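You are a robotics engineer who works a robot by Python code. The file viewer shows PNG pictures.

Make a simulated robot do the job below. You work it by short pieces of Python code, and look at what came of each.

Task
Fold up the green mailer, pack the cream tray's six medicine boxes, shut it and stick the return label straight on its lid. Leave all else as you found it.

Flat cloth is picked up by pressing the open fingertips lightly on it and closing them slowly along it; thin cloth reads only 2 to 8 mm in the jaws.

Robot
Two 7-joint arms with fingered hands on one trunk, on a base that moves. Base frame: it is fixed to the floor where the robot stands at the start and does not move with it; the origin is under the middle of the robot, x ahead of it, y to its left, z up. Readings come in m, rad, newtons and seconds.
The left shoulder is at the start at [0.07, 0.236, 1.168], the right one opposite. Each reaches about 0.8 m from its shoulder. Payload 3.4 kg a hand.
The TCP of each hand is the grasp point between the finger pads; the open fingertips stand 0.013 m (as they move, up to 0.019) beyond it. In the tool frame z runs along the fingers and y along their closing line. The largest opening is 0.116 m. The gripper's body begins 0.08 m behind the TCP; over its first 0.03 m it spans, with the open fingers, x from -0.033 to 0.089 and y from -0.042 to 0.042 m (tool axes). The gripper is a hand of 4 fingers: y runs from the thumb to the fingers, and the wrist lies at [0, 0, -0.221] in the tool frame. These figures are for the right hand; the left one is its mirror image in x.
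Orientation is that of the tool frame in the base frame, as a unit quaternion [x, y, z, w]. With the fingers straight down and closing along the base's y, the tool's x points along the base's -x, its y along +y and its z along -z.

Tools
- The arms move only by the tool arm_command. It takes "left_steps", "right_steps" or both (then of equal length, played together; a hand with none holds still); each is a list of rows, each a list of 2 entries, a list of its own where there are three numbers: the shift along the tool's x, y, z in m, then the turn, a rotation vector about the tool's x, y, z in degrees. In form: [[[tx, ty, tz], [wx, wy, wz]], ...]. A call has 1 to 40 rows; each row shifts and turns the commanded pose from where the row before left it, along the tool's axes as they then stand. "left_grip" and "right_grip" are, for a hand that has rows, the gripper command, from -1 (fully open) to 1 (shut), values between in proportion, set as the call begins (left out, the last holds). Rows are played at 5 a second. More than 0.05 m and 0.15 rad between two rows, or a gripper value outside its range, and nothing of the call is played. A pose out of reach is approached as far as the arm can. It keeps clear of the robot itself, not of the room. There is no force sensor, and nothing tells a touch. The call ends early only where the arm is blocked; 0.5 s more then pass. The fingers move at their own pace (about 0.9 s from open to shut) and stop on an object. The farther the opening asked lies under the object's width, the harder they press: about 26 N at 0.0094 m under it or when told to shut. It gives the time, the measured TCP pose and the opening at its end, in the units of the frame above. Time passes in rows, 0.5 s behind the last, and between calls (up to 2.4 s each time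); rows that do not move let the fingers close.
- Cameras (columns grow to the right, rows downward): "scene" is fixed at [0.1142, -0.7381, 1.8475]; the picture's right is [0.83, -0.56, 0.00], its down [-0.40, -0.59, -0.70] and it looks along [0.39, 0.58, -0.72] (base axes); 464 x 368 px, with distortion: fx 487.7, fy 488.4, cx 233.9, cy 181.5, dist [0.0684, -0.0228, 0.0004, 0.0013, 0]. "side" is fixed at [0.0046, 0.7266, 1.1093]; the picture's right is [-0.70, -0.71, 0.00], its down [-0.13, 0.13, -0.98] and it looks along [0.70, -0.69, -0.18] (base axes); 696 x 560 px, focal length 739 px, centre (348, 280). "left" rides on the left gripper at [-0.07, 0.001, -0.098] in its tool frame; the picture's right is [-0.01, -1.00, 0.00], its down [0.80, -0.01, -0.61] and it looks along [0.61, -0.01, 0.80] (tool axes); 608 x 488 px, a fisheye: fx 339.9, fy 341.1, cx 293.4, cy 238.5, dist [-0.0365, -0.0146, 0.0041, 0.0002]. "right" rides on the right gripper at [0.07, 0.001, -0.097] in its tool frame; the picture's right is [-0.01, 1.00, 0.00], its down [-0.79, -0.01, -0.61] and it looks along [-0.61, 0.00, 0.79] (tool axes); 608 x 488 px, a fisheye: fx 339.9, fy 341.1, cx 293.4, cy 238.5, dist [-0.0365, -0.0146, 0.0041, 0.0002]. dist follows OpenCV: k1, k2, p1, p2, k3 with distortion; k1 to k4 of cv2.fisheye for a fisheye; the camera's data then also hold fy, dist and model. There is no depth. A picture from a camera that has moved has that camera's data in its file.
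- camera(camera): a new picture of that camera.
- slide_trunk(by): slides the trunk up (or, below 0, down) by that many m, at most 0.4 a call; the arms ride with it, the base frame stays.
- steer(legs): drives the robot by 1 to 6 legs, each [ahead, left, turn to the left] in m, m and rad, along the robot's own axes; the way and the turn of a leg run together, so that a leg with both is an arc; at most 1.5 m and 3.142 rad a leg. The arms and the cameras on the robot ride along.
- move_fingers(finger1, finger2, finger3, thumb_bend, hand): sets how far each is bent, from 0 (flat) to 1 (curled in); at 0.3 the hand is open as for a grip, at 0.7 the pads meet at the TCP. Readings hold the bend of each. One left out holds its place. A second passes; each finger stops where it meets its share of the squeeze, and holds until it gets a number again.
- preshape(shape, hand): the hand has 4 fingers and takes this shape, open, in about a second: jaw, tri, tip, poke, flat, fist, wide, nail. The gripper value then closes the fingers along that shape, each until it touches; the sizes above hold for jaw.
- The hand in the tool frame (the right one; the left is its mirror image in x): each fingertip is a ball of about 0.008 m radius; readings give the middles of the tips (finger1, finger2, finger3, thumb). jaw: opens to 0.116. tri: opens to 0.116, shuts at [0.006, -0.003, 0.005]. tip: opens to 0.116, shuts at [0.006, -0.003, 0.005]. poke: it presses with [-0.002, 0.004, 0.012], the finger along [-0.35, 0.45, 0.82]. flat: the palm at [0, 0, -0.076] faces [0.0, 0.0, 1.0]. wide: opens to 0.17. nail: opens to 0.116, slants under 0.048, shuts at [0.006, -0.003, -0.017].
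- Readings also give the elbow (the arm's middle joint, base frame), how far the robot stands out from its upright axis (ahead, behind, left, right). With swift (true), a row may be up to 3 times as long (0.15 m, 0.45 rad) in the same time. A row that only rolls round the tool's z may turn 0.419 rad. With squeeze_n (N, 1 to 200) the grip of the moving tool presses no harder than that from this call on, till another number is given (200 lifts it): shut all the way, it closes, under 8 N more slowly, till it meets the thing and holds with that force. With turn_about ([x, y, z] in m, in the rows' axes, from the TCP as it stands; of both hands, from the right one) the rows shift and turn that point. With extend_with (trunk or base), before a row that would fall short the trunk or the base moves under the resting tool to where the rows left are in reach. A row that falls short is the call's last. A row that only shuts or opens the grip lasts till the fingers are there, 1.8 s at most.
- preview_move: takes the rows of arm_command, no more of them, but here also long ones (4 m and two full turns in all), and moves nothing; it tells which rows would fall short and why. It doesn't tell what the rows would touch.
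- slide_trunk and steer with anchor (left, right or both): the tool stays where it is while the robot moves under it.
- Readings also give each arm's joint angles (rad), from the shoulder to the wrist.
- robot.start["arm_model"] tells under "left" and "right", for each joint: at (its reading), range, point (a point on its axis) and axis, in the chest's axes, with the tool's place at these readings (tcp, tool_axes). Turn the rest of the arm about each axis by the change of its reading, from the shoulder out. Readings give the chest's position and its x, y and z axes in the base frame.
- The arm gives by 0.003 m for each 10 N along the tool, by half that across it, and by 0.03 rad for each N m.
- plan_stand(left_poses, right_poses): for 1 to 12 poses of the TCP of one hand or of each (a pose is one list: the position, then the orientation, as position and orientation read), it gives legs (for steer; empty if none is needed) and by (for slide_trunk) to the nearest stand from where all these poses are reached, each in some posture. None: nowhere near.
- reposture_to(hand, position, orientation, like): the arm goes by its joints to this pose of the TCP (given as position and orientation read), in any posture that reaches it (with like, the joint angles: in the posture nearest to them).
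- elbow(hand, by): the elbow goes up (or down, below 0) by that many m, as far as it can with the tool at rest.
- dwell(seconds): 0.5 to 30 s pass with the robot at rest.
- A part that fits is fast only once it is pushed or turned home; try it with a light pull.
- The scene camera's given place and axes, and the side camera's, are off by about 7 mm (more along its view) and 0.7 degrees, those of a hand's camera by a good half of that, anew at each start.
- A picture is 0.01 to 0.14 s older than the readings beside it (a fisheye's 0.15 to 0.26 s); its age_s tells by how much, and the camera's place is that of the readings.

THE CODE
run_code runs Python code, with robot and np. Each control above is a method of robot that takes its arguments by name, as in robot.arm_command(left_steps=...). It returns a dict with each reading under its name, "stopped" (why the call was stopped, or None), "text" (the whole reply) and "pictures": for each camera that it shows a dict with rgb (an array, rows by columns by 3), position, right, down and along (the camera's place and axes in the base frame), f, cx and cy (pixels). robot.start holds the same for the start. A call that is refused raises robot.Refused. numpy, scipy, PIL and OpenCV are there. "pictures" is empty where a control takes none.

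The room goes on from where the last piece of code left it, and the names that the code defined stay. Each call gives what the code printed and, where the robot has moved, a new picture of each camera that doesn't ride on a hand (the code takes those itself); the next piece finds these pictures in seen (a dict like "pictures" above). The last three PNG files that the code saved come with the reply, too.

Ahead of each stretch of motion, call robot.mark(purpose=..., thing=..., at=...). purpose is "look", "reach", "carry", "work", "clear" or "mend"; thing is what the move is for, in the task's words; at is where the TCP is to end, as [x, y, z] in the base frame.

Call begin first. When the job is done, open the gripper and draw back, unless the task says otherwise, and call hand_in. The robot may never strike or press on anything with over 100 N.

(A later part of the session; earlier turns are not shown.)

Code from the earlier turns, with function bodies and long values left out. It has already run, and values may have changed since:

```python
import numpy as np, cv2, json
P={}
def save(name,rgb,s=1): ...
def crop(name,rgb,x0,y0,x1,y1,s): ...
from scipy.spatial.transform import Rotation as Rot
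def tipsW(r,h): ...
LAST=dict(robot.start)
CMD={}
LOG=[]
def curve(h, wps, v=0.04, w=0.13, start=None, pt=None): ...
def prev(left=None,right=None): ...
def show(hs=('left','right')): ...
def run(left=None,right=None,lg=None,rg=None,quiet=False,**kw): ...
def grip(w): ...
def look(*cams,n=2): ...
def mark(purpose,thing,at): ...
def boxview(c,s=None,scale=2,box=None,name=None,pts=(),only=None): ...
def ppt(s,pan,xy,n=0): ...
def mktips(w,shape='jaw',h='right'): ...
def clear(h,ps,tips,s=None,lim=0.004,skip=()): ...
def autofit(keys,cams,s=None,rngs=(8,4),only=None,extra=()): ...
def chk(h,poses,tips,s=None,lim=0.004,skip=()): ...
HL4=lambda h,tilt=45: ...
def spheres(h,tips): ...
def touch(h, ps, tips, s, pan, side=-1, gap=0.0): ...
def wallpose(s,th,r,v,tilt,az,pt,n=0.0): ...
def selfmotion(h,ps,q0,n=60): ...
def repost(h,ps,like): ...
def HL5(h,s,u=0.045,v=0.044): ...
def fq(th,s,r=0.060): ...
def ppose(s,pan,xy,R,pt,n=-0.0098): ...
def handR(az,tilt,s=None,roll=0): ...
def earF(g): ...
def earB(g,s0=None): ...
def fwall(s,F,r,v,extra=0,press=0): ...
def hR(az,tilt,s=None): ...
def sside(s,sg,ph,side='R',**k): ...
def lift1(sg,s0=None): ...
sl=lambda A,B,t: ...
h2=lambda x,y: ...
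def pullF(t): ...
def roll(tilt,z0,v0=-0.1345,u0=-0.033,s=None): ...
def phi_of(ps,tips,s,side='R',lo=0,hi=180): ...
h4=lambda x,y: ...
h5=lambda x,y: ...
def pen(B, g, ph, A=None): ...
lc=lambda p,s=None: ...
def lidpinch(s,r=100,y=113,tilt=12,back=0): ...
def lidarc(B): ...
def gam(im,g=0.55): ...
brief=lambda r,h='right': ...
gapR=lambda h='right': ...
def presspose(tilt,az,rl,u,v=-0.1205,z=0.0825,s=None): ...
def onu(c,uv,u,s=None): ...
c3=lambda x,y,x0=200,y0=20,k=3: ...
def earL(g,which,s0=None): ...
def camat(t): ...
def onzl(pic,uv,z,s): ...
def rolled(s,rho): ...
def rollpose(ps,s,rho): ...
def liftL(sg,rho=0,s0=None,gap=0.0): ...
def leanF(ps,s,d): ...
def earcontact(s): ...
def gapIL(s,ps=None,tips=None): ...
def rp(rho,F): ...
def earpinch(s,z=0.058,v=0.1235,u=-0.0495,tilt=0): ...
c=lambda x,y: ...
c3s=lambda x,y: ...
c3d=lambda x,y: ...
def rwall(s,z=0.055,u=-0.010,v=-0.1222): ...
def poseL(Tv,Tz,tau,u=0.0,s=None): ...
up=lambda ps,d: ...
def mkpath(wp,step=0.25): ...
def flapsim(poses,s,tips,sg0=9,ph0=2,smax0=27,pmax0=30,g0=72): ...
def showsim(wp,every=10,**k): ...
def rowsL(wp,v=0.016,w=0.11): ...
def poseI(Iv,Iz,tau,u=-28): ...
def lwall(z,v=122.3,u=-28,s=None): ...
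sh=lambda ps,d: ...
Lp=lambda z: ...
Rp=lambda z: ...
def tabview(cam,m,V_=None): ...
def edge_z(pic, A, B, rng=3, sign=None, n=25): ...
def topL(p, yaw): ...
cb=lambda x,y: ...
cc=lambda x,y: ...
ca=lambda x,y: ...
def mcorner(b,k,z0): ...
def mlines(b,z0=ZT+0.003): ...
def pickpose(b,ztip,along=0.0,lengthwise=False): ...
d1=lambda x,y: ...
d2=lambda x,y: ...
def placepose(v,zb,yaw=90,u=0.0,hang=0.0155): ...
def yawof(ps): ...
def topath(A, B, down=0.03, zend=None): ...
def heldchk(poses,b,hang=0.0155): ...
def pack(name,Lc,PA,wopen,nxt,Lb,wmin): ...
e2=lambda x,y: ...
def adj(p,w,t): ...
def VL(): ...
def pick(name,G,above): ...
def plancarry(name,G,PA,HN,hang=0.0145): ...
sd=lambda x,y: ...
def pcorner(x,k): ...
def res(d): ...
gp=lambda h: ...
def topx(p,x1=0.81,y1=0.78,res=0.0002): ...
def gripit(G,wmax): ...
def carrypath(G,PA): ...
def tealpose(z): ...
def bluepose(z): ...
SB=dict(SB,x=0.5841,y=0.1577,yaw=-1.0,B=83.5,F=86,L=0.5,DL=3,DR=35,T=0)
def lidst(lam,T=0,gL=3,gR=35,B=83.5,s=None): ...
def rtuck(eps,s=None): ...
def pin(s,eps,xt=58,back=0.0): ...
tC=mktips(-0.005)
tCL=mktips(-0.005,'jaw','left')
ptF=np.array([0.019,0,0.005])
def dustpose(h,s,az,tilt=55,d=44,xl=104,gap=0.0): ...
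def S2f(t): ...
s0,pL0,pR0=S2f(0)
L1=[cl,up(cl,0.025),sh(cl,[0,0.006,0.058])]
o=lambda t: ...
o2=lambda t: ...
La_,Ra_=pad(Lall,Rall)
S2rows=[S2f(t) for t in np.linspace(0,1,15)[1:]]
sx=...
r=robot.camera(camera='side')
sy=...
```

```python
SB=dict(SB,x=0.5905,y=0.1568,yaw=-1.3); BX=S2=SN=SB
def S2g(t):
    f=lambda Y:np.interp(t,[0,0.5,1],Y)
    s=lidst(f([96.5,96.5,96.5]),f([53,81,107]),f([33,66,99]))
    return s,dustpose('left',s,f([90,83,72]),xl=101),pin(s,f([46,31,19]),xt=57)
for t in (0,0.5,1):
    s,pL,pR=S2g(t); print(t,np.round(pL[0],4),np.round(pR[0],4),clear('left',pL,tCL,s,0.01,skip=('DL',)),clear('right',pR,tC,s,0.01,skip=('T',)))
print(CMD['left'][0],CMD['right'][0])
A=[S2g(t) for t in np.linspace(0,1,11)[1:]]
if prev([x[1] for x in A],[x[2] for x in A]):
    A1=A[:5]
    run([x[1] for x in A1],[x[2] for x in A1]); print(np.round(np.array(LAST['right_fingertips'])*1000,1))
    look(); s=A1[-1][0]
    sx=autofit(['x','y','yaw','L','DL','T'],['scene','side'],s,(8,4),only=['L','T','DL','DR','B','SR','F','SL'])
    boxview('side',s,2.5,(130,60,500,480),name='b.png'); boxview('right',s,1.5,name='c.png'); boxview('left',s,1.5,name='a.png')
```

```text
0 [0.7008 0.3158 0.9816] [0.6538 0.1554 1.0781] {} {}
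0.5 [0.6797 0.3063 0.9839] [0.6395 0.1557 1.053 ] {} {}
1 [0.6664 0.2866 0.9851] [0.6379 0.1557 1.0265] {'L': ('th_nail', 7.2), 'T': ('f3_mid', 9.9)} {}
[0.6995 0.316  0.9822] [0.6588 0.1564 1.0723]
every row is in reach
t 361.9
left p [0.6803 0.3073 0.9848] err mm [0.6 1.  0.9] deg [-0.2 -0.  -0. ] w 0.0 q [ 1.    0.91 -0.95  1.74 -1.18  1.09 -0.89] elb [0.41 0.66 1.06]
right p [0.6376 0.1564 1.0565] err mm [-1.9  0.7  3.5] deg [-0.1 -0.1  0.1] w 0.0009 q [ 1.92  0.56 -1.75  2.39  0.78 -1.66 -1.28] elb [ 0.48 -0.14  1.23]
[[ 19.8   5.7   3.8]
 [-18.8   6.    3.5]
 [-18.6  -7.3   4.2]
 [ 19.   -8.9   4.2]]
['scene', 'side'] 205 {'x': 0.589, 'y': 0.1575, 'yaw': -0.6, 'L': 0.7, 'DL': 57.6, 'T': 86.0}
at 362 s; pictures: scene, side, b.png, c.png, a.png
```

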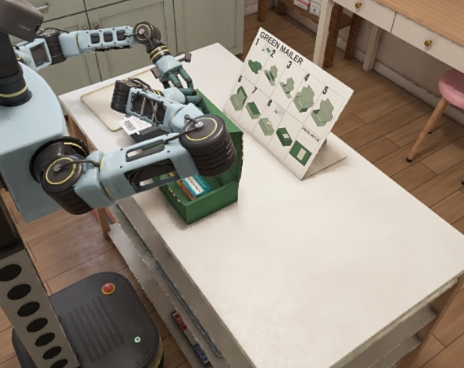

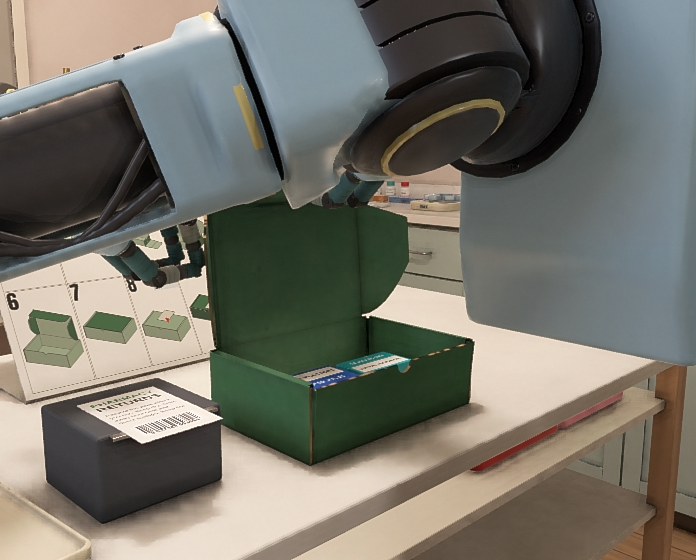

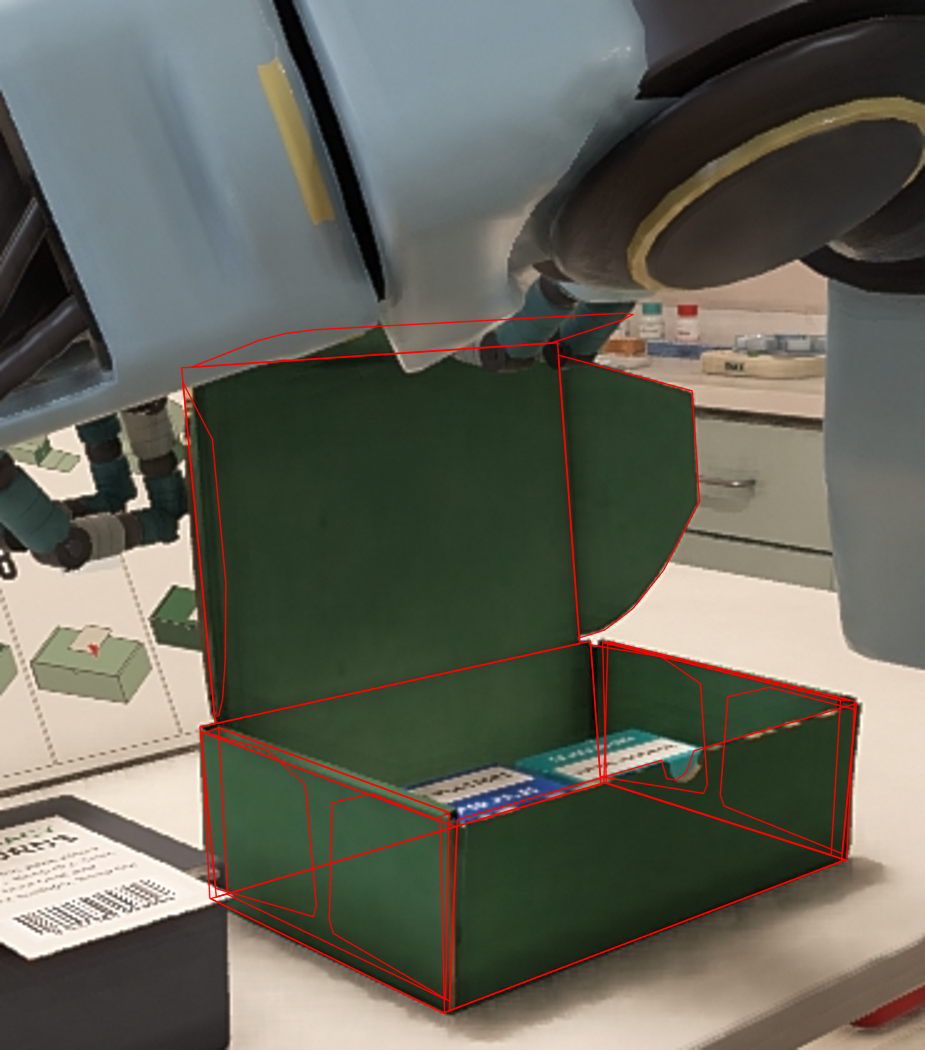

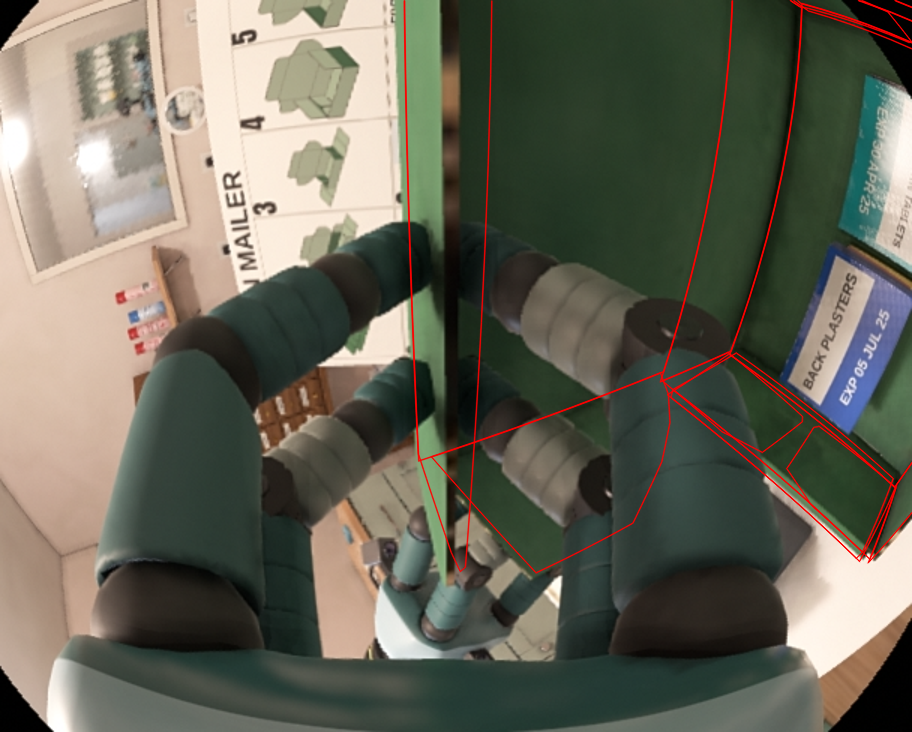

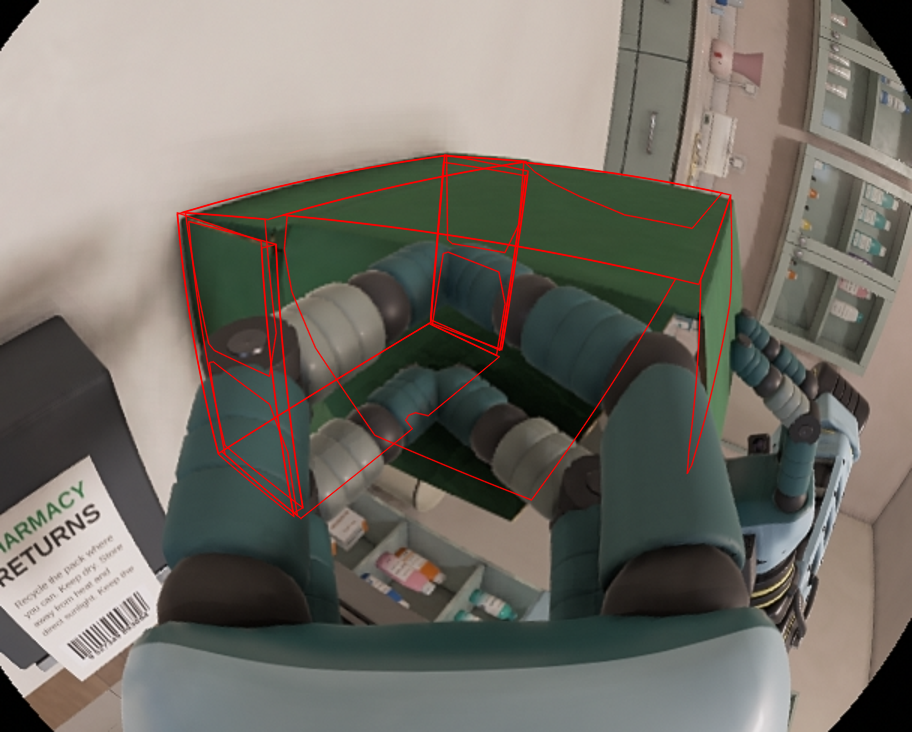

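```python
def S2h(t):
    f=lambda Y:np.interp(t,[0.5,1],Y)
    s=lidst(96.5,f([81,109]),f([66,99]))
    return s,dustpose('left',s,f([83,72]),xl=101,gap=f([0,-0.004])),pin(s,f([31,19]),xt=57)
A=[S2h(t) for t in np.linspace(0.5,1,6)[1:]]
if prev([x[1] for x in A],[x[2] for x in A]):
    run([x[1] for x in A],[x[2] for x in A]); print(np.round(np.array(LAST['right_fingertips'])*1000,1),np.round(np.array(LAST['left_fingertips'])*1000,1))
    look(); s=A[-1][0]
    sx=autofit(['x','y','yaw','L'],['scene','side'],s,(8,4),only=['L','DR','B','SR','F','SL'])
    boxview('side',sx,2.5,(130,60,500,480),name='b.png'); boxview('right',sx,1.5,name='c.png'); boxview('left',sx,1.5,name='a.png')
```

```text
every row is in reach
t 363.5
left p [0.6655 0.283  0.985 ] err mm [-1.7  2.8 -0. ] deg [ 0.  -0.1 -0. ] w 0.0 q [ 1.02  0.98 -1.04  1.97 -1.4   0.86 -0.52] elb [0.4  0.67 1.07]
right p [0.6383 0.1562 1.0274] err mm [0.  0.5 2.9] deg [ 0.2 -0.5  0.2] w 0.001 q [ 1.85  0.47 -1.97  2.43  0.4  -1.77 -1.1 ] elb [ 0.5  -0.12  1.21]
[[ 19.    7.6   3.7]
 [-19.3   6.7   4.8]
 [-18.6  -7.3   4.2]
 [ 18.8  -7.2   4.5]] [[-18.5   4.6   4.5]
 [ 18.7   7.1   3.9]
 [ 18.4  -2.8   4.4]
 [-19.2  -5.6   2.4]]
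['scene', 'side'] 173 {'x': 0.5889, 'y': 0.1565, 'yaw': -0.4, 'L': -0.1}
at 364 s; pictures: scene, side, b.png, c.png, a.png
```

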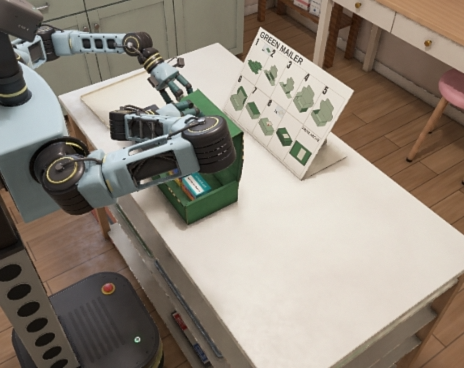

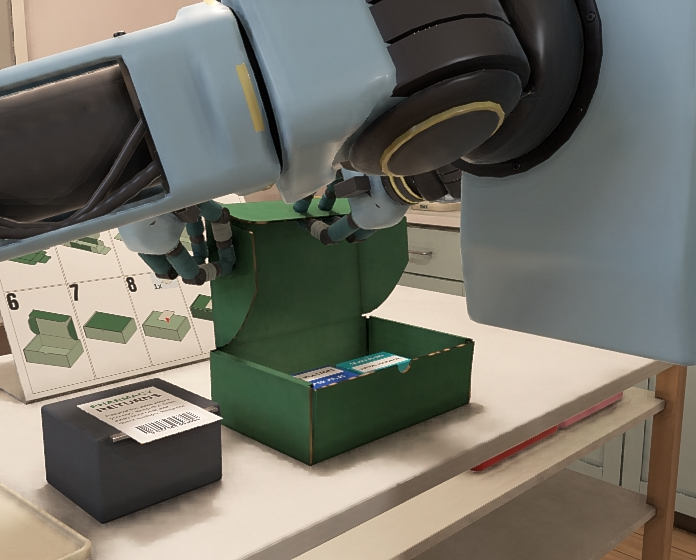

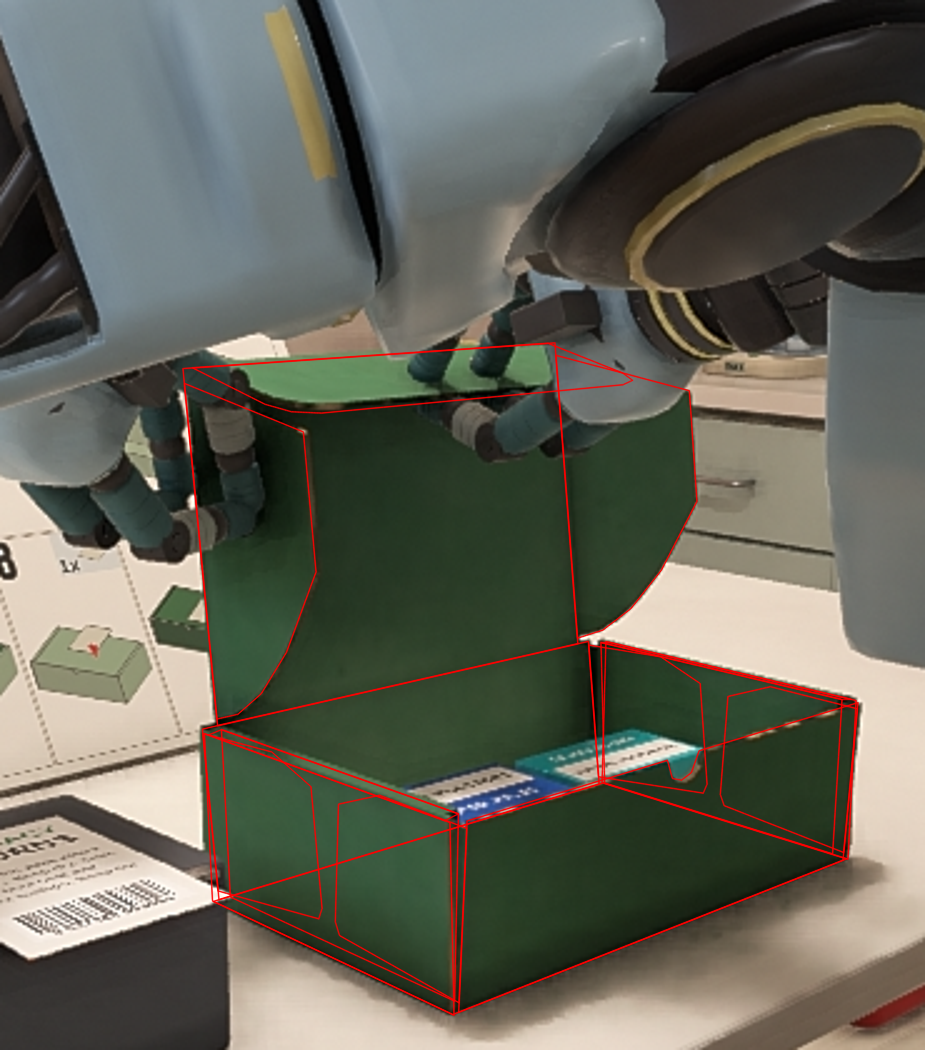

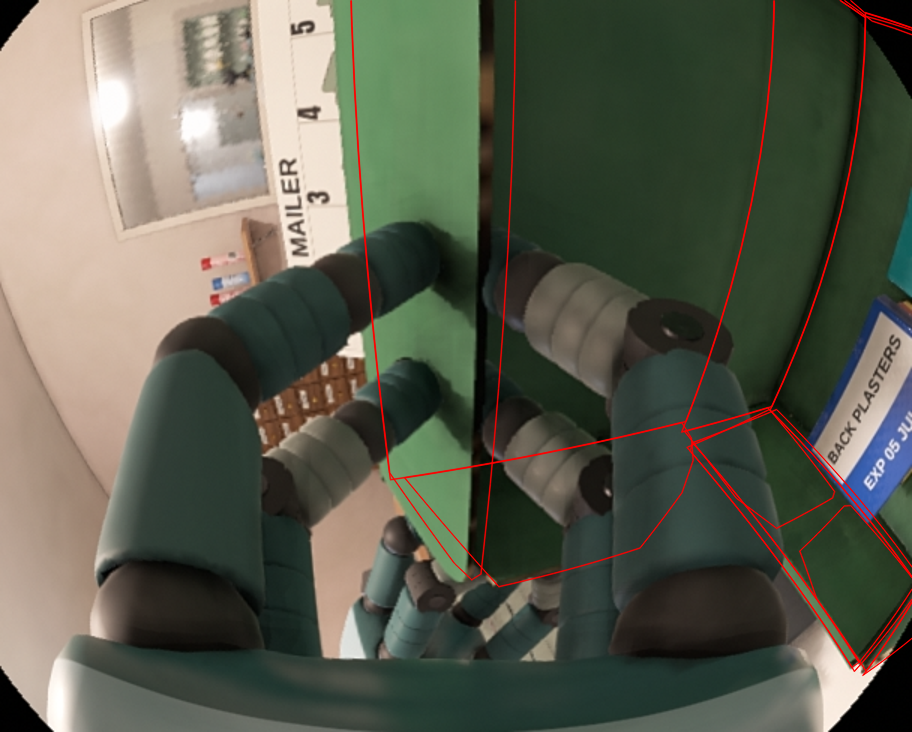

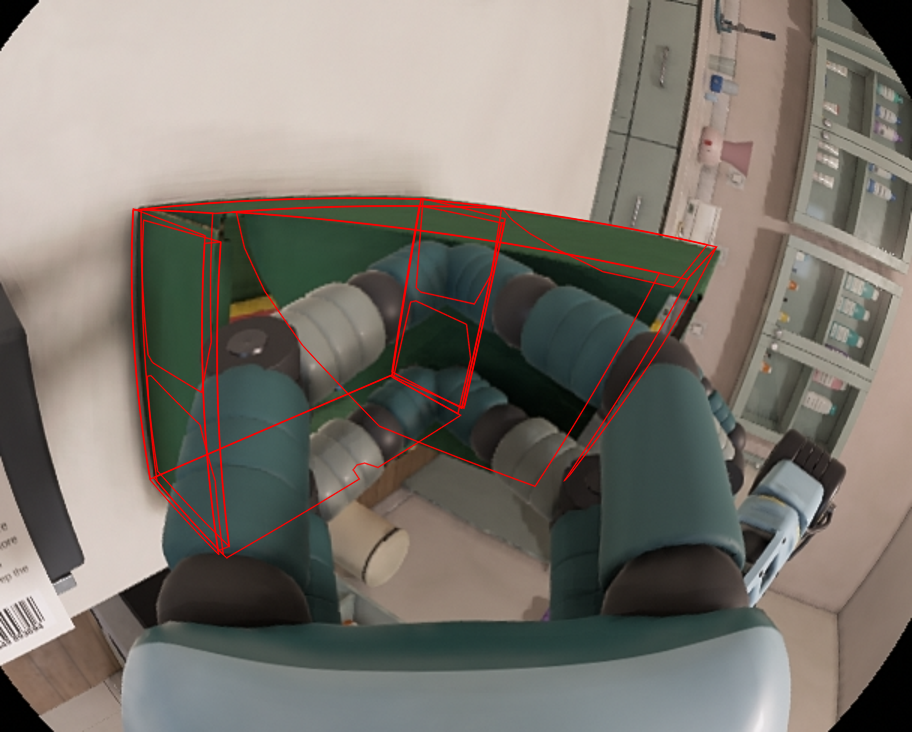

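```python
print(LAST['t']); show()
SB=dict(SB,x=0.5889,y=0.1565,yaw=-0.6); BX=S2=SN=SB
DD,XL=41,109
def S3f(t):
    f=lambda Y:np.interp(t,[0,0.5,1],Y)
    s=lidst(96.5,f([107,82,60]),f([99,74,49]))
    return s,dustpose('left',s,f([72,76,80]),d=f([44,43,DD]),xl=f([101,103,106]),gap=f([-0.004,-0.002,0.001])),pin(s,f([19,30,41]),xt=57)
A3=[S3f(t) for t in np.linspace(0,1,6)[1:]]
sR=lidst(96.5,56,50,35); pLrest=dustpose('left',sR,80,d=DD,xl=XL,gap=0.002)
pRd=dustpose('right',sR,80,d=DD,xl=XL,gap=0.005)
st_=A3[-1][2]; bk=pin(sR,42,xt=57,back=0.034); o=lambda t:sl(bk[1],pRd[1],t)
R3a=[st_,pin(sR,42,xt=57,back=0.012),bk]
R3b=curve('right',[(np.array([0.615,0.09,1.095]),o(0.25)),(np.array([0.635,0.0,1.055]),o(0.6)),(np.array([0.68,-0.04,1.005]),o(0.93)),pRd],v=0.035,w=0.14,start=bk)
print(np.round(pRd[0],3),len(R3b))
chk('right',R3a[1:]+R3b[:4],mktips(0.03),sR,0.008); print('-'); chk('right',R3b[2:],tC,sR,0.012)
prev([x[1] for x in A3]+[pLrest],[x[2] for x in A3]+R3a+R3b)
```

```text
363.5
left p [0.6655 0.283  0.985 ] err mm [-1.7  2.8 -0. ] deg [ 0.  -0.1 -0. ] w 0.0 q [ 1.02  0.98 -1.04  1.97 -1.4   0.86 -0.52] elb [0.4  0.67 1.07]
right p [0.6383 0.1562 1.0274] err mm [0.  0.5 2.9] deg [ 0.2 -0.5  0.2] w 0.001 q [ 1.85  0.47 -1.97  2.43  0.4  -1.77 -1.1 ] elb [ 0.5  -0.12  1.21]
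[ 0.697 -0.009  0.989] 17
right 5 {'T': ('th_nail', 6.6)}
-
right 0 {'T': ('f3_nail', 11.3)}
right 1 {'T': ('f3_nail', 10.1)}
right 2 {'T': ('f3_nail', 7.3)}
right 3 {'T': ('f3_nail', 1.8)}
right 4 {'T': ('f3_nail', -2.2)}
right 5 {'T': ('f2_tip', 3.0)}
right 11 {'DR': ('f1_nail', 5.3)}
right 12 {'DR': ('f1_nail', 4.6)}
right 13 {'DR': ('f1_dist', 9.2)}
right 14 {'DR': ('f1_dist', 5.0)}
every row is in reach
at 364 s; pictures: scene, side
```

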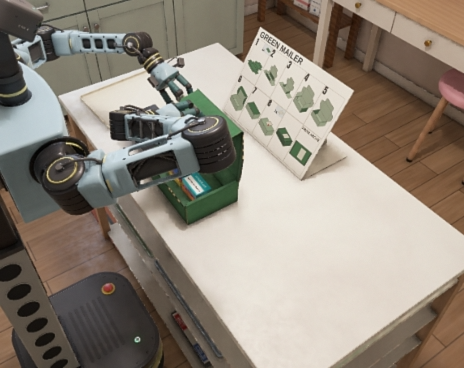

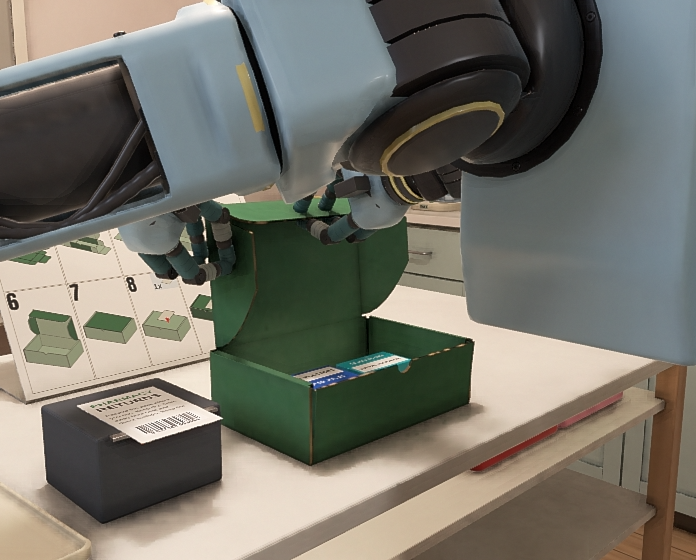

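```python
look('scene','side')
```

```text
at 364 s; pictures: none, as the robot has not moved
```

```python
look('scene','side','left','right')
print(SB); print(ptF)
for s_,l_,r_ in A3: print({k:round(s_[k],1) for k in ('L','T','DL','DR','B')},np.round(l_[0],4),np.round(r_[0],4))
print('pLrest',np.round(pLrest[0],4)); 
for n,A in (('R3a',R3a),('R3b',R3b)):
    print(n)
    for p in A: print(np.round(p[0],4),np.round(p[1][:,2],2),np.round(p[1][:,0],2))
print('pRd',np.round(pRd[0],4))
save('a.png',P['scene']['rgb']) if False else None
crop('a.png',P['side']['rgb'],100,40,560,500,2)
crop('b.png',P['scene']['rgb'],60,40,400,330,3)
```

```text
{'x': 0.5889, 'y': 0.1565, 'z': 0.79925, 'yaw': -0.6, 'B': 83.5, 'L': 0.5, 'DR': 35, 'T': 0, 'F': 86, 'roll': 0, 'pitch': 0, 'EFR': 90, 'EBR': 90, 'SR': 88.5, 'AR': 82, 'IR': 100, 'EBL': 90, 'EFL': 90, 'SL': 89, 'AL': 82, 'IL': 99, 'DL': 3}
[0.019 0.    0.005]
{'L': 0.0, 'T': np.float64(97.0), 'DL': np.float64(89.0), 'DR': 35, 'B': 83.5} [0.6659 0.2888 0.9857] [0.6355 0.156  1.0367]
{'L': 0.0, 'T': np.float64(87.0), 'DL': np.float64(79.0), 'DR': 35, 'B': 83.5} [0.6697 0.2988 0.9861] [0.6364 0.156  1.047 ]
{'L': 0.0, 'T': np.float64(77.6), 'DL': np.float64(69.0), 'DR': 35, 'B': 83.5} [0.6749 0.3052 0.9865] [0.6389 0.156  1.0564]
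{'L': 0.0, 'T': np.float64(68.8), 'DL': np.float64(59.0), 'DR': 35, 'B': 83.5} [0.6815 0.3104 0.987 ] [0.6426 0.1559 1.0647]
{'L': 0.0, 'T': np.float64(60.0), 'DL': np.float64(49.0), 'DR': 35, 'B': 83.5} [0.6888 0.314  0.9874] [0.6475 0.1559 1.0724]
pLrest [0.6893 0.3145 0.9904]
R3a
[0.6475 0.1559 1.0724] [ 0.75 -0.01 -0.66] [-0.01 -1.   -0.  ]
[0.6411 0.156  1.0836] [ 0.74 -0.01 -0.67] [-0.01 -1.    0.  ]
[0.6248 0.1561 1.0983] [ 0.74 -0.01 -0.67] [-0.01 -1.    0.  ]
R3b
[0.6206 0.1403 1.0981] [ 0.69  0.   -0.72] [-0.08 -0.99 -0.09]
[0.6177 0.1246 1.0975] [ 0.64  0.02 -0.77] [-0.16 -0.97 -0.17]
[0.6158 0.109  1.0965] [ 0.58  0.05 -0.81] [-0.25 -0.94 -0.24]
[0.615  0.0934 1.0953] [ 0.52  0.09 -0.85] [-0.33 -0.89 -0.3 ]
[0.6155 0.0775 1.093 ] [ 0.47  0.13 -0.87] [-0.42 -0.84 -0.35]
[0.6176 0.0607 1.088 ] [ 0.41  0.18 -0.89] [-0.5  -0.77 -0.39]
[0.6208 0.0437 1.0811] [ 0.36  0.23 -0.9 ] [-0.59 -0.7  -0.41]
[0.6249 0.0276 1.0729] [ 0.31  0.29 -0.9 ] [-0.67 -0.61 -0.43]
[0.6295 0.0131 1.0643] [ 0.27  0.35 -0.9 ] [-0.74 -0.52 -0.43]
[0.6344 0.0013 1.056 ] [ 0.23  0.42 -0.88] [-0.8  -0.43 -0.41]
[ 0.6396 -0.0086  1.0482] [ 0.2   0.48 -0.86] [-0.86 -0.33 -0.38]
[ 0.6461 -0.0185  1.0402] [ 0.17  0.54 -0.82] [-0.91 -0.24 -0.34]
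[ 0.6537 -0.0274  1.0318] [ 0.15  0.6  -0.78] [-0.95 -0.14 -0.29]
[ 0.6625 -0.0346  1.0226] [ 0.14  0.66 -0.74] [-0.97 -0.05 -0.23]
[ 0.6724 -0.039   1.0127] [ 0.14  0.72 -0.68] [-0.99  0.04 -0.16]
[ 0.6837 -0.0369  1.0014] [ 0.14  0.77 -0.63] [-0.99  0.12 -0.08]
[ 0.6974 -0.0088  0.9891] [ 0.15  0.81 -0.57] [-0.98  0.18  0.  ]
pRd [ 0.6974 -0.0088  0.9891]
at 364 s; pictures: a.png, b.png
```

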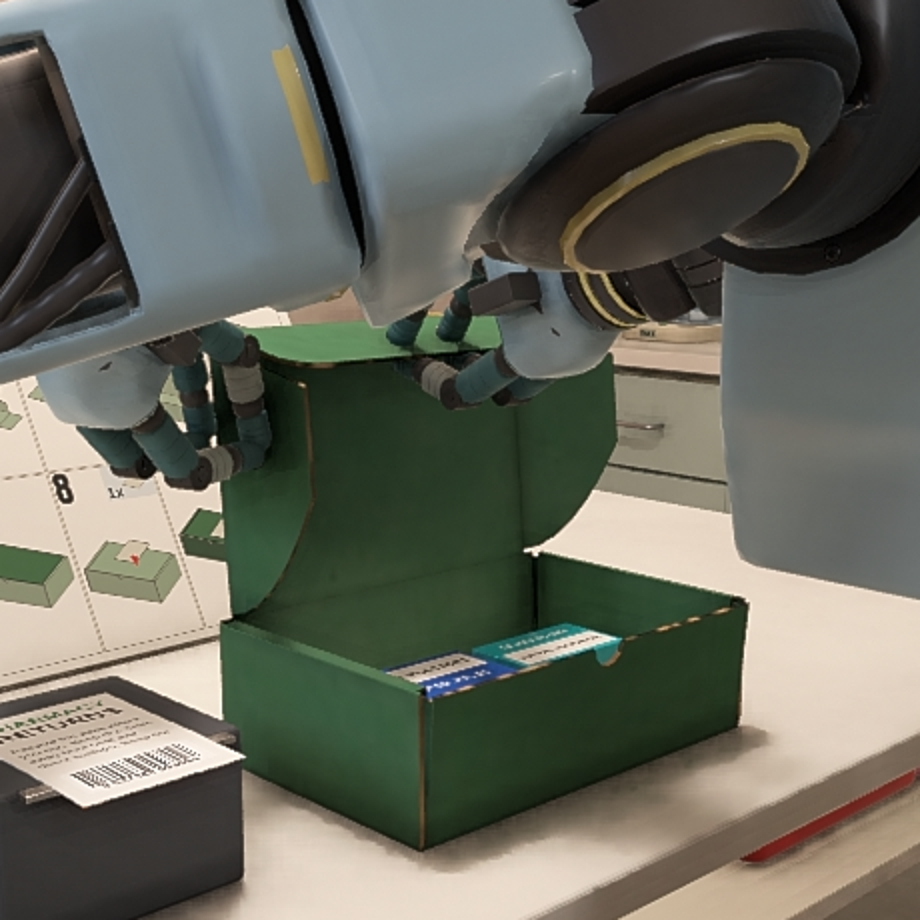

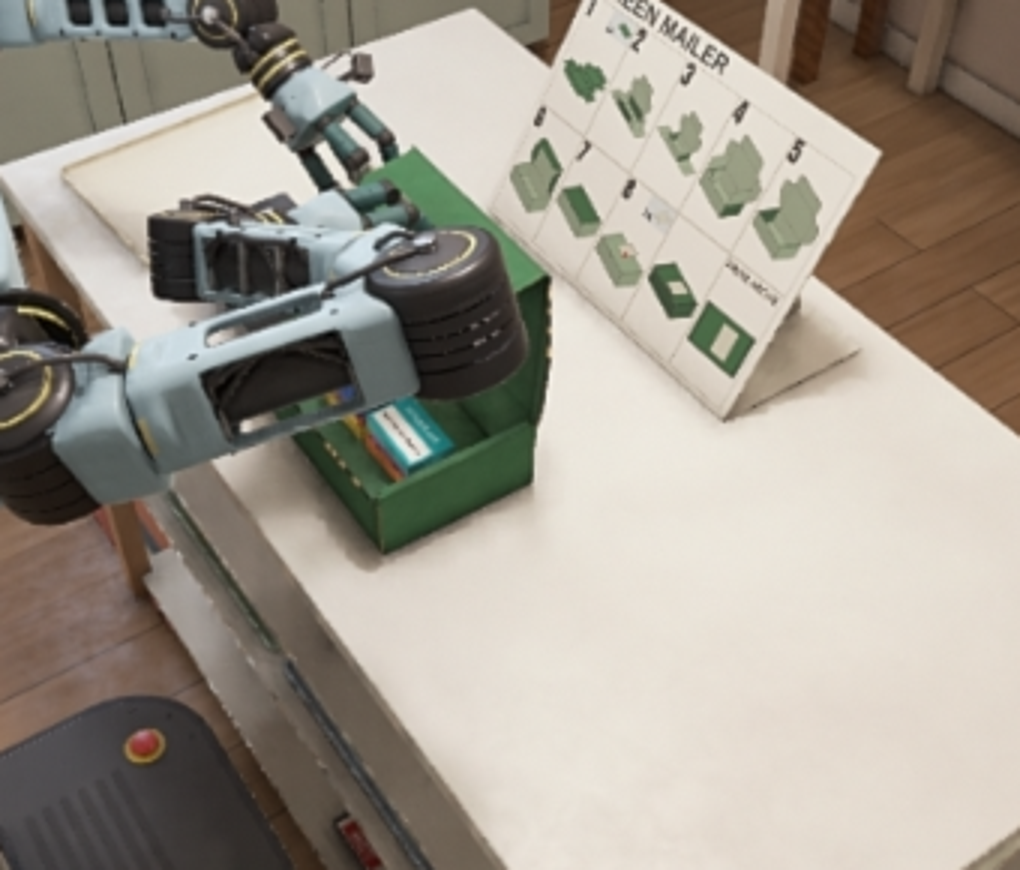

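```python
L_=[a[1] for a in A3]+[pLrest]; R_=[a[2] for a in A3]+[R3a[0]]
mark('work','mailer tuck flap',R_[-1][0])
ok=run(L_,R_,quiet=True)
mark('clear','mailer tuck flap',R3a[-1][0])
ok=ok and run(None,[R3a[0]]+R3a[1:],rg=grip(0.03),squeeze_n=200)
look('scene','side','left','right')
sR=lidst(96.5,53,50,35)
boxview('side',sR,2,(130,40,540,480),'a.png'); boxview('scene',sR,3,(100,40,330,260),'b.png'); boxview('right',sR,1.5,None,'c.png')
```

```text
t 368.4
right p [0.6264 0.157  1.0984] err mm [1.6 0.9 0.1] deg [-0.2 -0.1  0.2] w 0.0298 q [ 2.    0.6  -1.56  2.29  1.17 -1.63 -1.46] elb [ 0.47 -0.15  1.25]
at 368 s; pictures: scene, side, a.png, b.png, c.png
```

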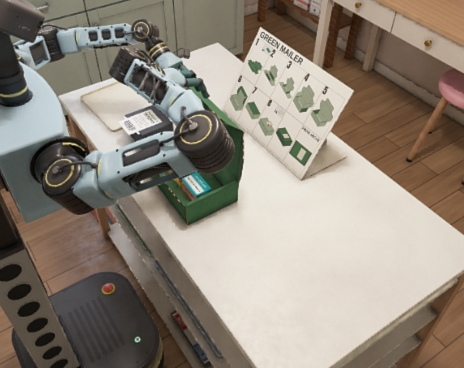

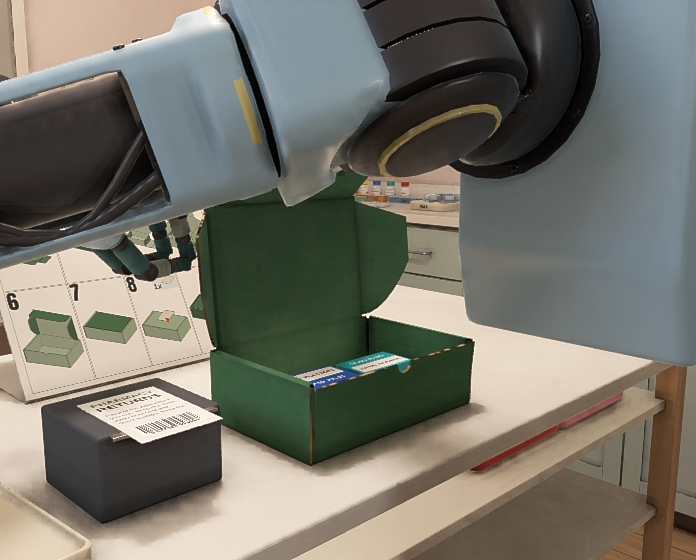

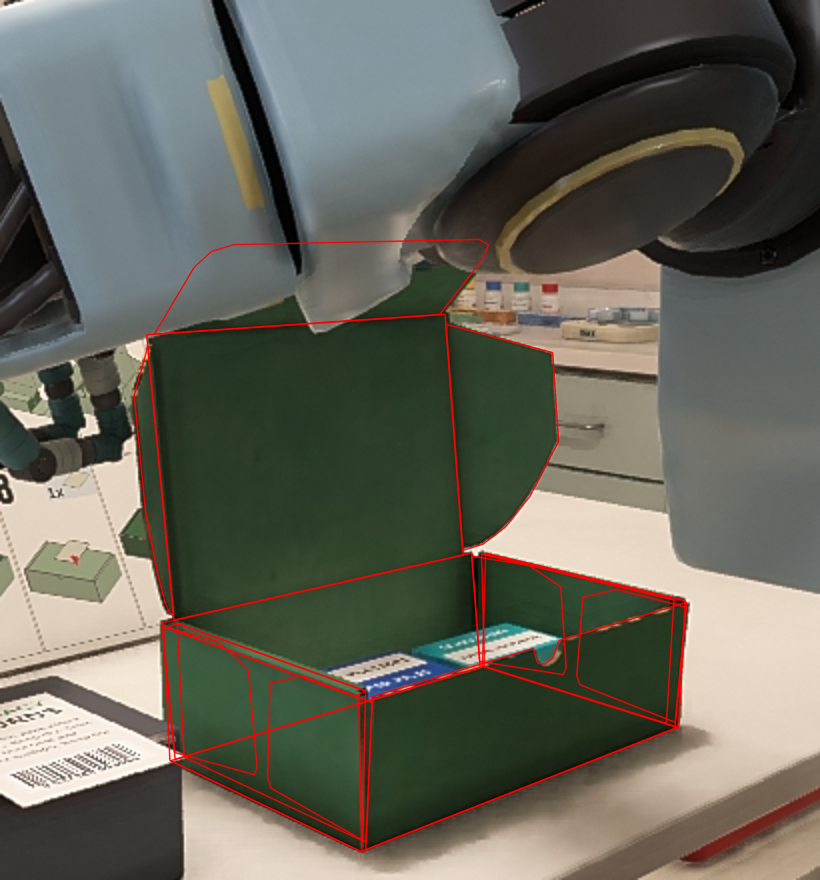

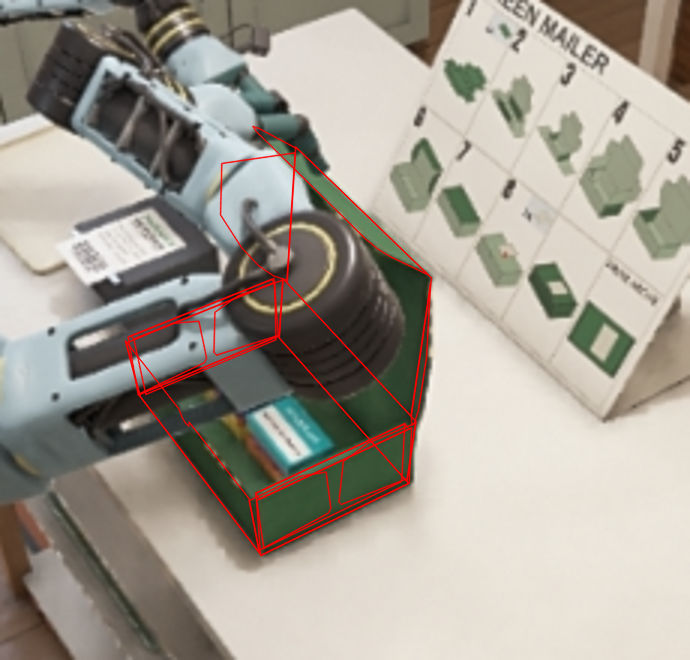

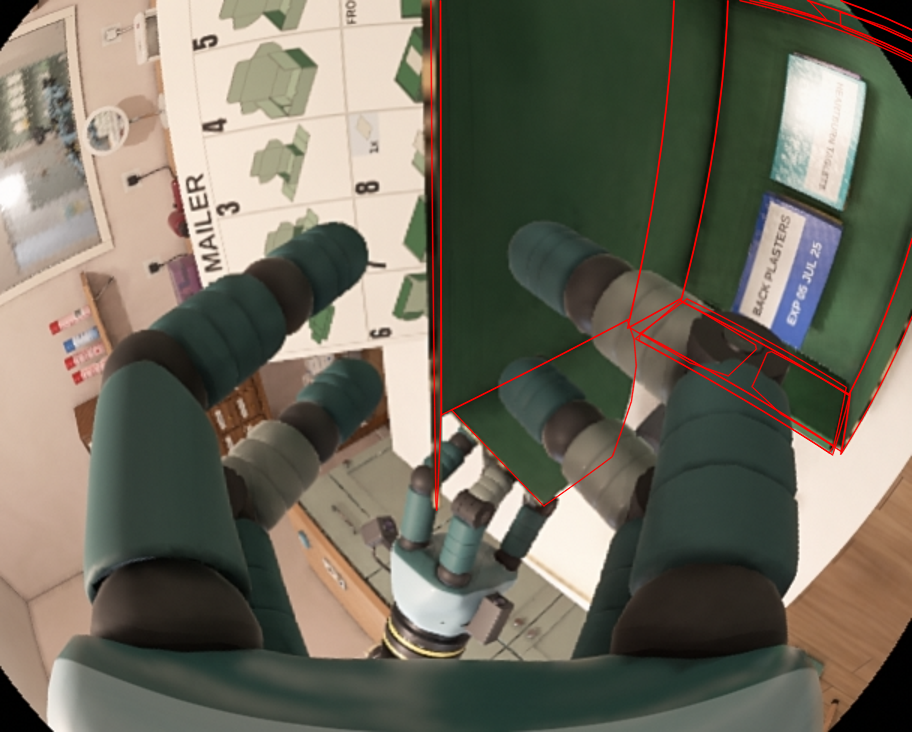

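```python
sR=autofit(['L','T','DL','DR'],['side','scene','right'],sR,rngs=(5,3),only=['L','T','DL','DR'])
print(pLrest[0], CMD['left'][0]); print(DD,XL)
for az in (60,66,72,78):
    ps=dustpose('right',sR,az,55,DD,XL,gap=0.003); print(az,np.round(ps[0],4),clear('right',ps,tC,sR,0.012))
    ps=dustpose('left',sR,az,55,DD,XL,gap=0.003); print(az,np.round(ps[0],4),clear('left',ps,tCL,sR,0.012))
print(np.round(CMD['left'][1],2)); print(np.round(pRd[1],2))
show()
```

```text
['side', 'scene', 'right'] 124 {'L': -0.2, 'T': 53.2, 'DL': 49.5, 'DR': 32.6}
[0.6893 0.3145 0.9904] [0.6893 0.3145 0.9904]
41 109
60 [ 0.6959 -0.015   0.9889] {'DR': ('f1_mid', 3.0)}
60 [0.6858 0.3198 0.9904] {'DL': ('f3_dist', 3.0)}
66 [ 0.6967 -0.0131  0.9889] {'DR': ('f1_mid', 3.0)}
66 [0.6871 0.3182 0.9904] {'DL': ('f3_tip', 3.0)}
72 [ 0.6974 -0.0111  0.989 ] {'DR': ('f1_mid', 3.0)}
72 [0.6886 0.317  0.9904] {'DL': ('f3_nail', 3.0)}
78 [ 0.6979 -0.009   0.989 ] {'DR': ('f1_mid', 3.0)}
78 [0.6901 0.3158 0.9903] {'DL': ('f3_nail', 3.0)}
[[-0.99 -0.09  0.13]
 [-0.16  0.57 -0.81]
 [ 0.   -0.82 -0.57]]
[[-0.98  0.11  0.15]
 [ 0.18  0.56  0.81]
 [ 0.    0.82 -0.57]]
left p [0.69   0.3151 0.9893] err mm [ 0.7  0.6 -1.1] deg [-0.1  0.   0.1] w 0.0 q [ 1.02  0.94 -0.97  1.76 -1.19  1.04 -0.83] elb [0.41 0.66 1.07]
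right p [0.6264 0.157  1.0984] err mm [1.6 0.9 0.1] deg [-0.2 -0.1  0.2] w 0.0298 q [ 2.    0.6  -1.56  2.29  1.17 -1.63 -1.46] elb [ 0.47 -0.15  1.25]
at 368 s; pictures: none, as the robot has not moved
```

```python
sR=dict(sR,L=0.0)
pRd=dustpose('right',sR,78,55,DD,XL,gap=0.002)
R0=CMD['right'][1]
from scipy.spatial.transform import Slerp
def mixR(a,b,t): return Slerp([0,1],Rot.from_matrix([a,b]))(t).as_matrix()
W=[((0.612,0.09,1.099),mixR(R0,pRd[1],0.25)),((0.620,0.02,1.075),mixR(R0,pRd[1],0.52)),((0.655,-0.036,1.035),mixR(R0,pRd[1],0.78)),((0.690,-0.034,1.0),mixR(R0,pRd[1],0.95)),pRd]
R3b=curve('right',W,v=0.04,w=0.14)
print(len(R3b))
t30=mktips(0.03)
for i,ps in enumerate(R3b): print(i,np.round(ps[0],3),clear('right',ps,t30 if i<4 else tC,sR,0.012))
prev(None,R3b)
# S4
def s4state(gL,gR,lam,B=83.5): return lidst(lam,53,gL,gR,B,SB)
S4=[]
for gL,gR,lam,az in [(52,38,96.5,78),(58,46,96.5,78),(65,55,96,78),(72,65,95,78),(80,76,93,78),(88,86,89,78),(94,94,83,78),(95,95,76,78),(95,95,68,78),(95,95,60,78),(95,95,52,78),(95,95,45,78),(95,95,39,78),(95,95,34,78)]:
    s=s4state(gL,gR,lam); g=-0.004*min(1,(gR-33)/40)
    l=dustpose('left',s,az,55,DD,XL,gap=g); r=dustpose('right',s,az,55,DD,XL,gap=g); S4.append((s,l,r))
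    print(gL,gR,lam,np.round(l[0],4),np.round(r[0],4),clear('left',l,tCL,s,0.008),clear('right',r,tC,s,0.008))
```

```text
17
0 [0.62  0.14  1.099] {}
1 [0.616 0.125 1.099] {}
2 [0.613 0.109 1.099] {}
3 [0.612 0.094 1.099] {'T': ('th_nail', 11.1)}
4 [0.612 0.078 1.098] {}
5 [0.613 0.062 1.094] {'T': ('f3_nail', 8.0)}
6 [0.615 0.047 1.088] {'T': ('f3_nail', 3.0)}
7 [0.618 0.032 1.081] {'T': ('f3_tip', 7.2)}
8 [0.621 0.018 1.074] {}
9 [0.626 0.001 1.066] {}
10 [ 0.633 -0.015  1.057] {}
11 [ 0.643 -0.029  1.048] {}
12 [ 0.653 -0.036  1.038] {}
13 [ 0.664 -0.036  1.027] {'DR': ('f1_nail', 8.2)}
14 [ 0.677 -0.035  1.014] {'DR': ('f1_nail', 0.3)}
15 [ 0.689 -0.034  1.002] {'DR': ('f1_dist', 8.4)}
16 [ 0.697 -0.008  0.989] {'DR': ('f1_mid', 2.0)}
every row is in reach
52 38 96.5 [0.6861 0.3124 0.9907] [ 0.6906 -0.0053  0.9898] {'DL': ('f3_nail', -0.5)} {'DR': ('f1_tip', -0.5)}
58 46 96.5 [0.6825 0.3095 0.9911] [ 0.6855 -0.0026  0.9904] {'DL': ('f3_nail', -1.3)} {'DR': ('f1_nail', -1.3)}
65 55 96 [0.6777 0.3056 0.9914] [0.6794 0.0011 0.9909] {'DL': ('f3_nail', -2.2)} {'DR': ('f1_nail', -2.2)}
72 65 95 [0.6717 0.2987 0.9914] [0.6714 0.0084 0.9911] {'DL': ('f3_tip', -3.2)} {'DR': ('f1_tip', -3.2)}
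80 76 93 [0.665  0.2929 0.9905] [0.6632 0.0159 0.9904] {'DL': ('f3_tip', -4.0)} {'DR': ('f1_tip', -4.0)}
88 86 89 [0.6556 0.2875 0.9879] [0.6531 0.0227 0.9879] {'L': ('th_nail', 4.3), 'DL': ('f3_tip', -4.0)} {'L': ('f2_nail', 5.2), 'DR': ('f1_tip', -4.0)}
94 94 83 [0.6436 0.2834 0.9827] [0.641  0.0285 0.9827] {'L': ('th_nail', 0.3), 'DL': ('f3_tip', -4.0)} {'L': ('f2_nail', 0.3), 'DR': ('f1_tip', -4.0)}
95 95 76 [0.6314 0.2829 0.9753] [0.6287 0.0293 0.9753] {'L': ('th_nail', -0.6), 'DL': ('f3_tip', -4.0)} {'L': ('f2_nail', -0.6), 'DR': ('f1_tip', -4.0)}
95 95 68 [0.6187 0.2831 0.9651] [0.616  0.0293 0.9651] {'L': ('th_nail', -0.2), 'DL': ('f3_tip', -4.0)} {'L': ('f2_nail', -0.2), 'DR': ('f1_tip', -4.0)}
95 95 60 [0.6076 0.2832 0.9532] [0.6049 0.0294 0.9532] {'L': ('th_nail', 1.7), 'DL': ('f3_tip', -4.0)} {'L': ('f2_nail', 1.7), 'DR': ('f1_tip', -4.0)}
95 95 52 [0.5982 0.2834 0.9399] [0.5955 0.0295 0.9399] {'L': ('th_dist', 3.5), 'DL': ('f3_tip', -4.0)} {'L': ('f2_dist', 3.5), 'DR': ('f1_tip', -4.0)}
95 95 45 [0.5916 0.2835 0.9273] [0.5889 0.0295 0.9273] {'L': ('th_dist', 4.4), 'DL': ('f3_tip', -4.0)} {'L': ('f2_dist', 4.4), 'DR': ('f1_tip', -4.0)}
95 95 39 [0.5872 0.2835 0.9159] [0.5845 0.0295 0.9159] {'L': ('f3_prox', 4.6), 'DL': ('f3_tip', -4.0)} {'L': ('f1_prox', 4.6), 'DR': ('f1_tip', -4.0)}
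95 95 34 [0.5845 0.2836 0.9061] [0.5818 0.0295 0.9061] {'L': ('f3_prox', 4.0), 'DL': ('f3_tip', -4.0)} {'L': ('f1_prox', 4.0), 'DR': ('f1_tip', -4.0)}
at 368 s; pictures: scene, side
```

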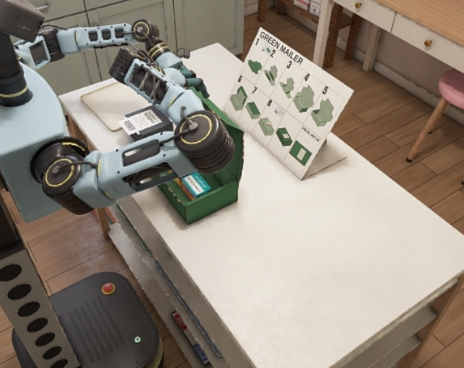

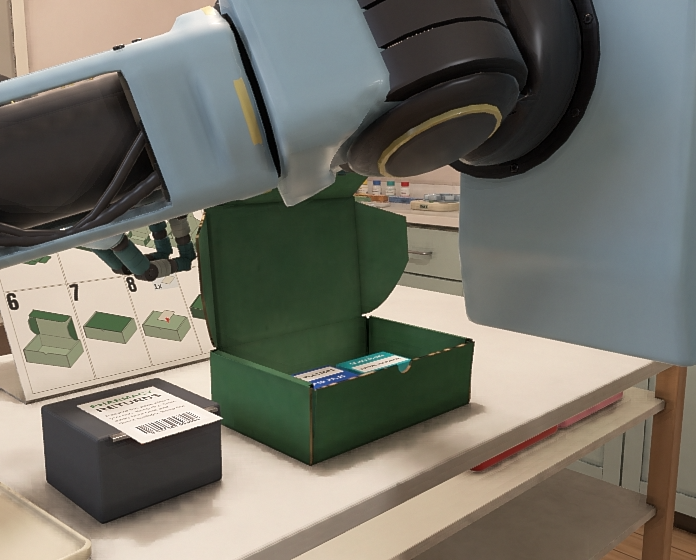

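```python
W=[((0.609,0.09,1.101),mixR(R0,pRd[1],0.25)),((0.615,0.02,1.078),mixR(R0,pRd[1],0.52)),((0.652,-0.040,1.038),mixR(R0,pRd[1],0.78)),((0.693,-0.036,1.004),mixR(R0,pRd[1],0.95)),pRd]
R3b=curve('right',W,v=0.04,w=0.14)
for i,ps in enumerate(R3b): print(i,np.round(ps[0],3),clear('right',ps,t30 if i<4 else tC,sR,0.012))
good=all(min([v[1] for v in clear('right',ps,t30 if i<4 else tC,sR,0.012).values()] or [12])>4.5 for i,ps in enumerate(R3b[:-1]))
print(good)
if good and prev(None,R3b):
    mark('reach','mailer right dust flap',pRd[0])
    run(None,R3b,rg=1)
    look('scene','side','left','right')
    boxview('side',sR,2,(130,40,540,480),'a.png'); boxview('scene',sR,3,(100,40,330,260),'b.png'); boxview('right',sR,1.5,None,'c.png')
```

```text
0 [0.619 0.14  1.1  ] {}
1 [0.614 0.125 1.101] {}
2 [0.611 0.109 1.101] {}
3 [0.609 0.094 1.101] {}
4 [0.609 0.078 1.1  ] {}
5 [0.61  0.062 1.096] {'T': ('f3_nail', 11.9)}
6 [0.611 0.047 1.09 ] {'T': ('f3_nail', 7.2)}
7 [0.613 0.032 1.083] {'T': ('f3_nail', 10.1)}
8 [0.616 0.017 1.077] {}
9 [ 0.621 -0.     1.069] {}
10 [ 0.629 -0.018  1.06 ] {}
11 [ 0.639 -0.032  1.05 ] {}
12 [ 0.65 -0.04  1.04] {}
13 [ 0.663 -0.04   1.03 ] {}
14 [ 0.68  -0.039  1.018] {'DR': ('f1_nail', 4.8)}
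15 [ 0.692 -0.036  1.005] {}
16 [ 0.697 -0.008  0.989] {'DR': ('f1_mid', 2.0)}
True
every row is in reach
t 372.9
right p [ 0.695  -0.0089  0.9888] err mm [-1.7 -0.5 -0.3] deg [-0.2 -0.1 -0.1] w 0.0 q [ 1.38  1.24 -1.43  1.61  2.39 -1.08 -1.24] elb [ 0.36 -0.27  1.13]
at 373 s; pictures: scene, side, a.png, b.png, c.png
```

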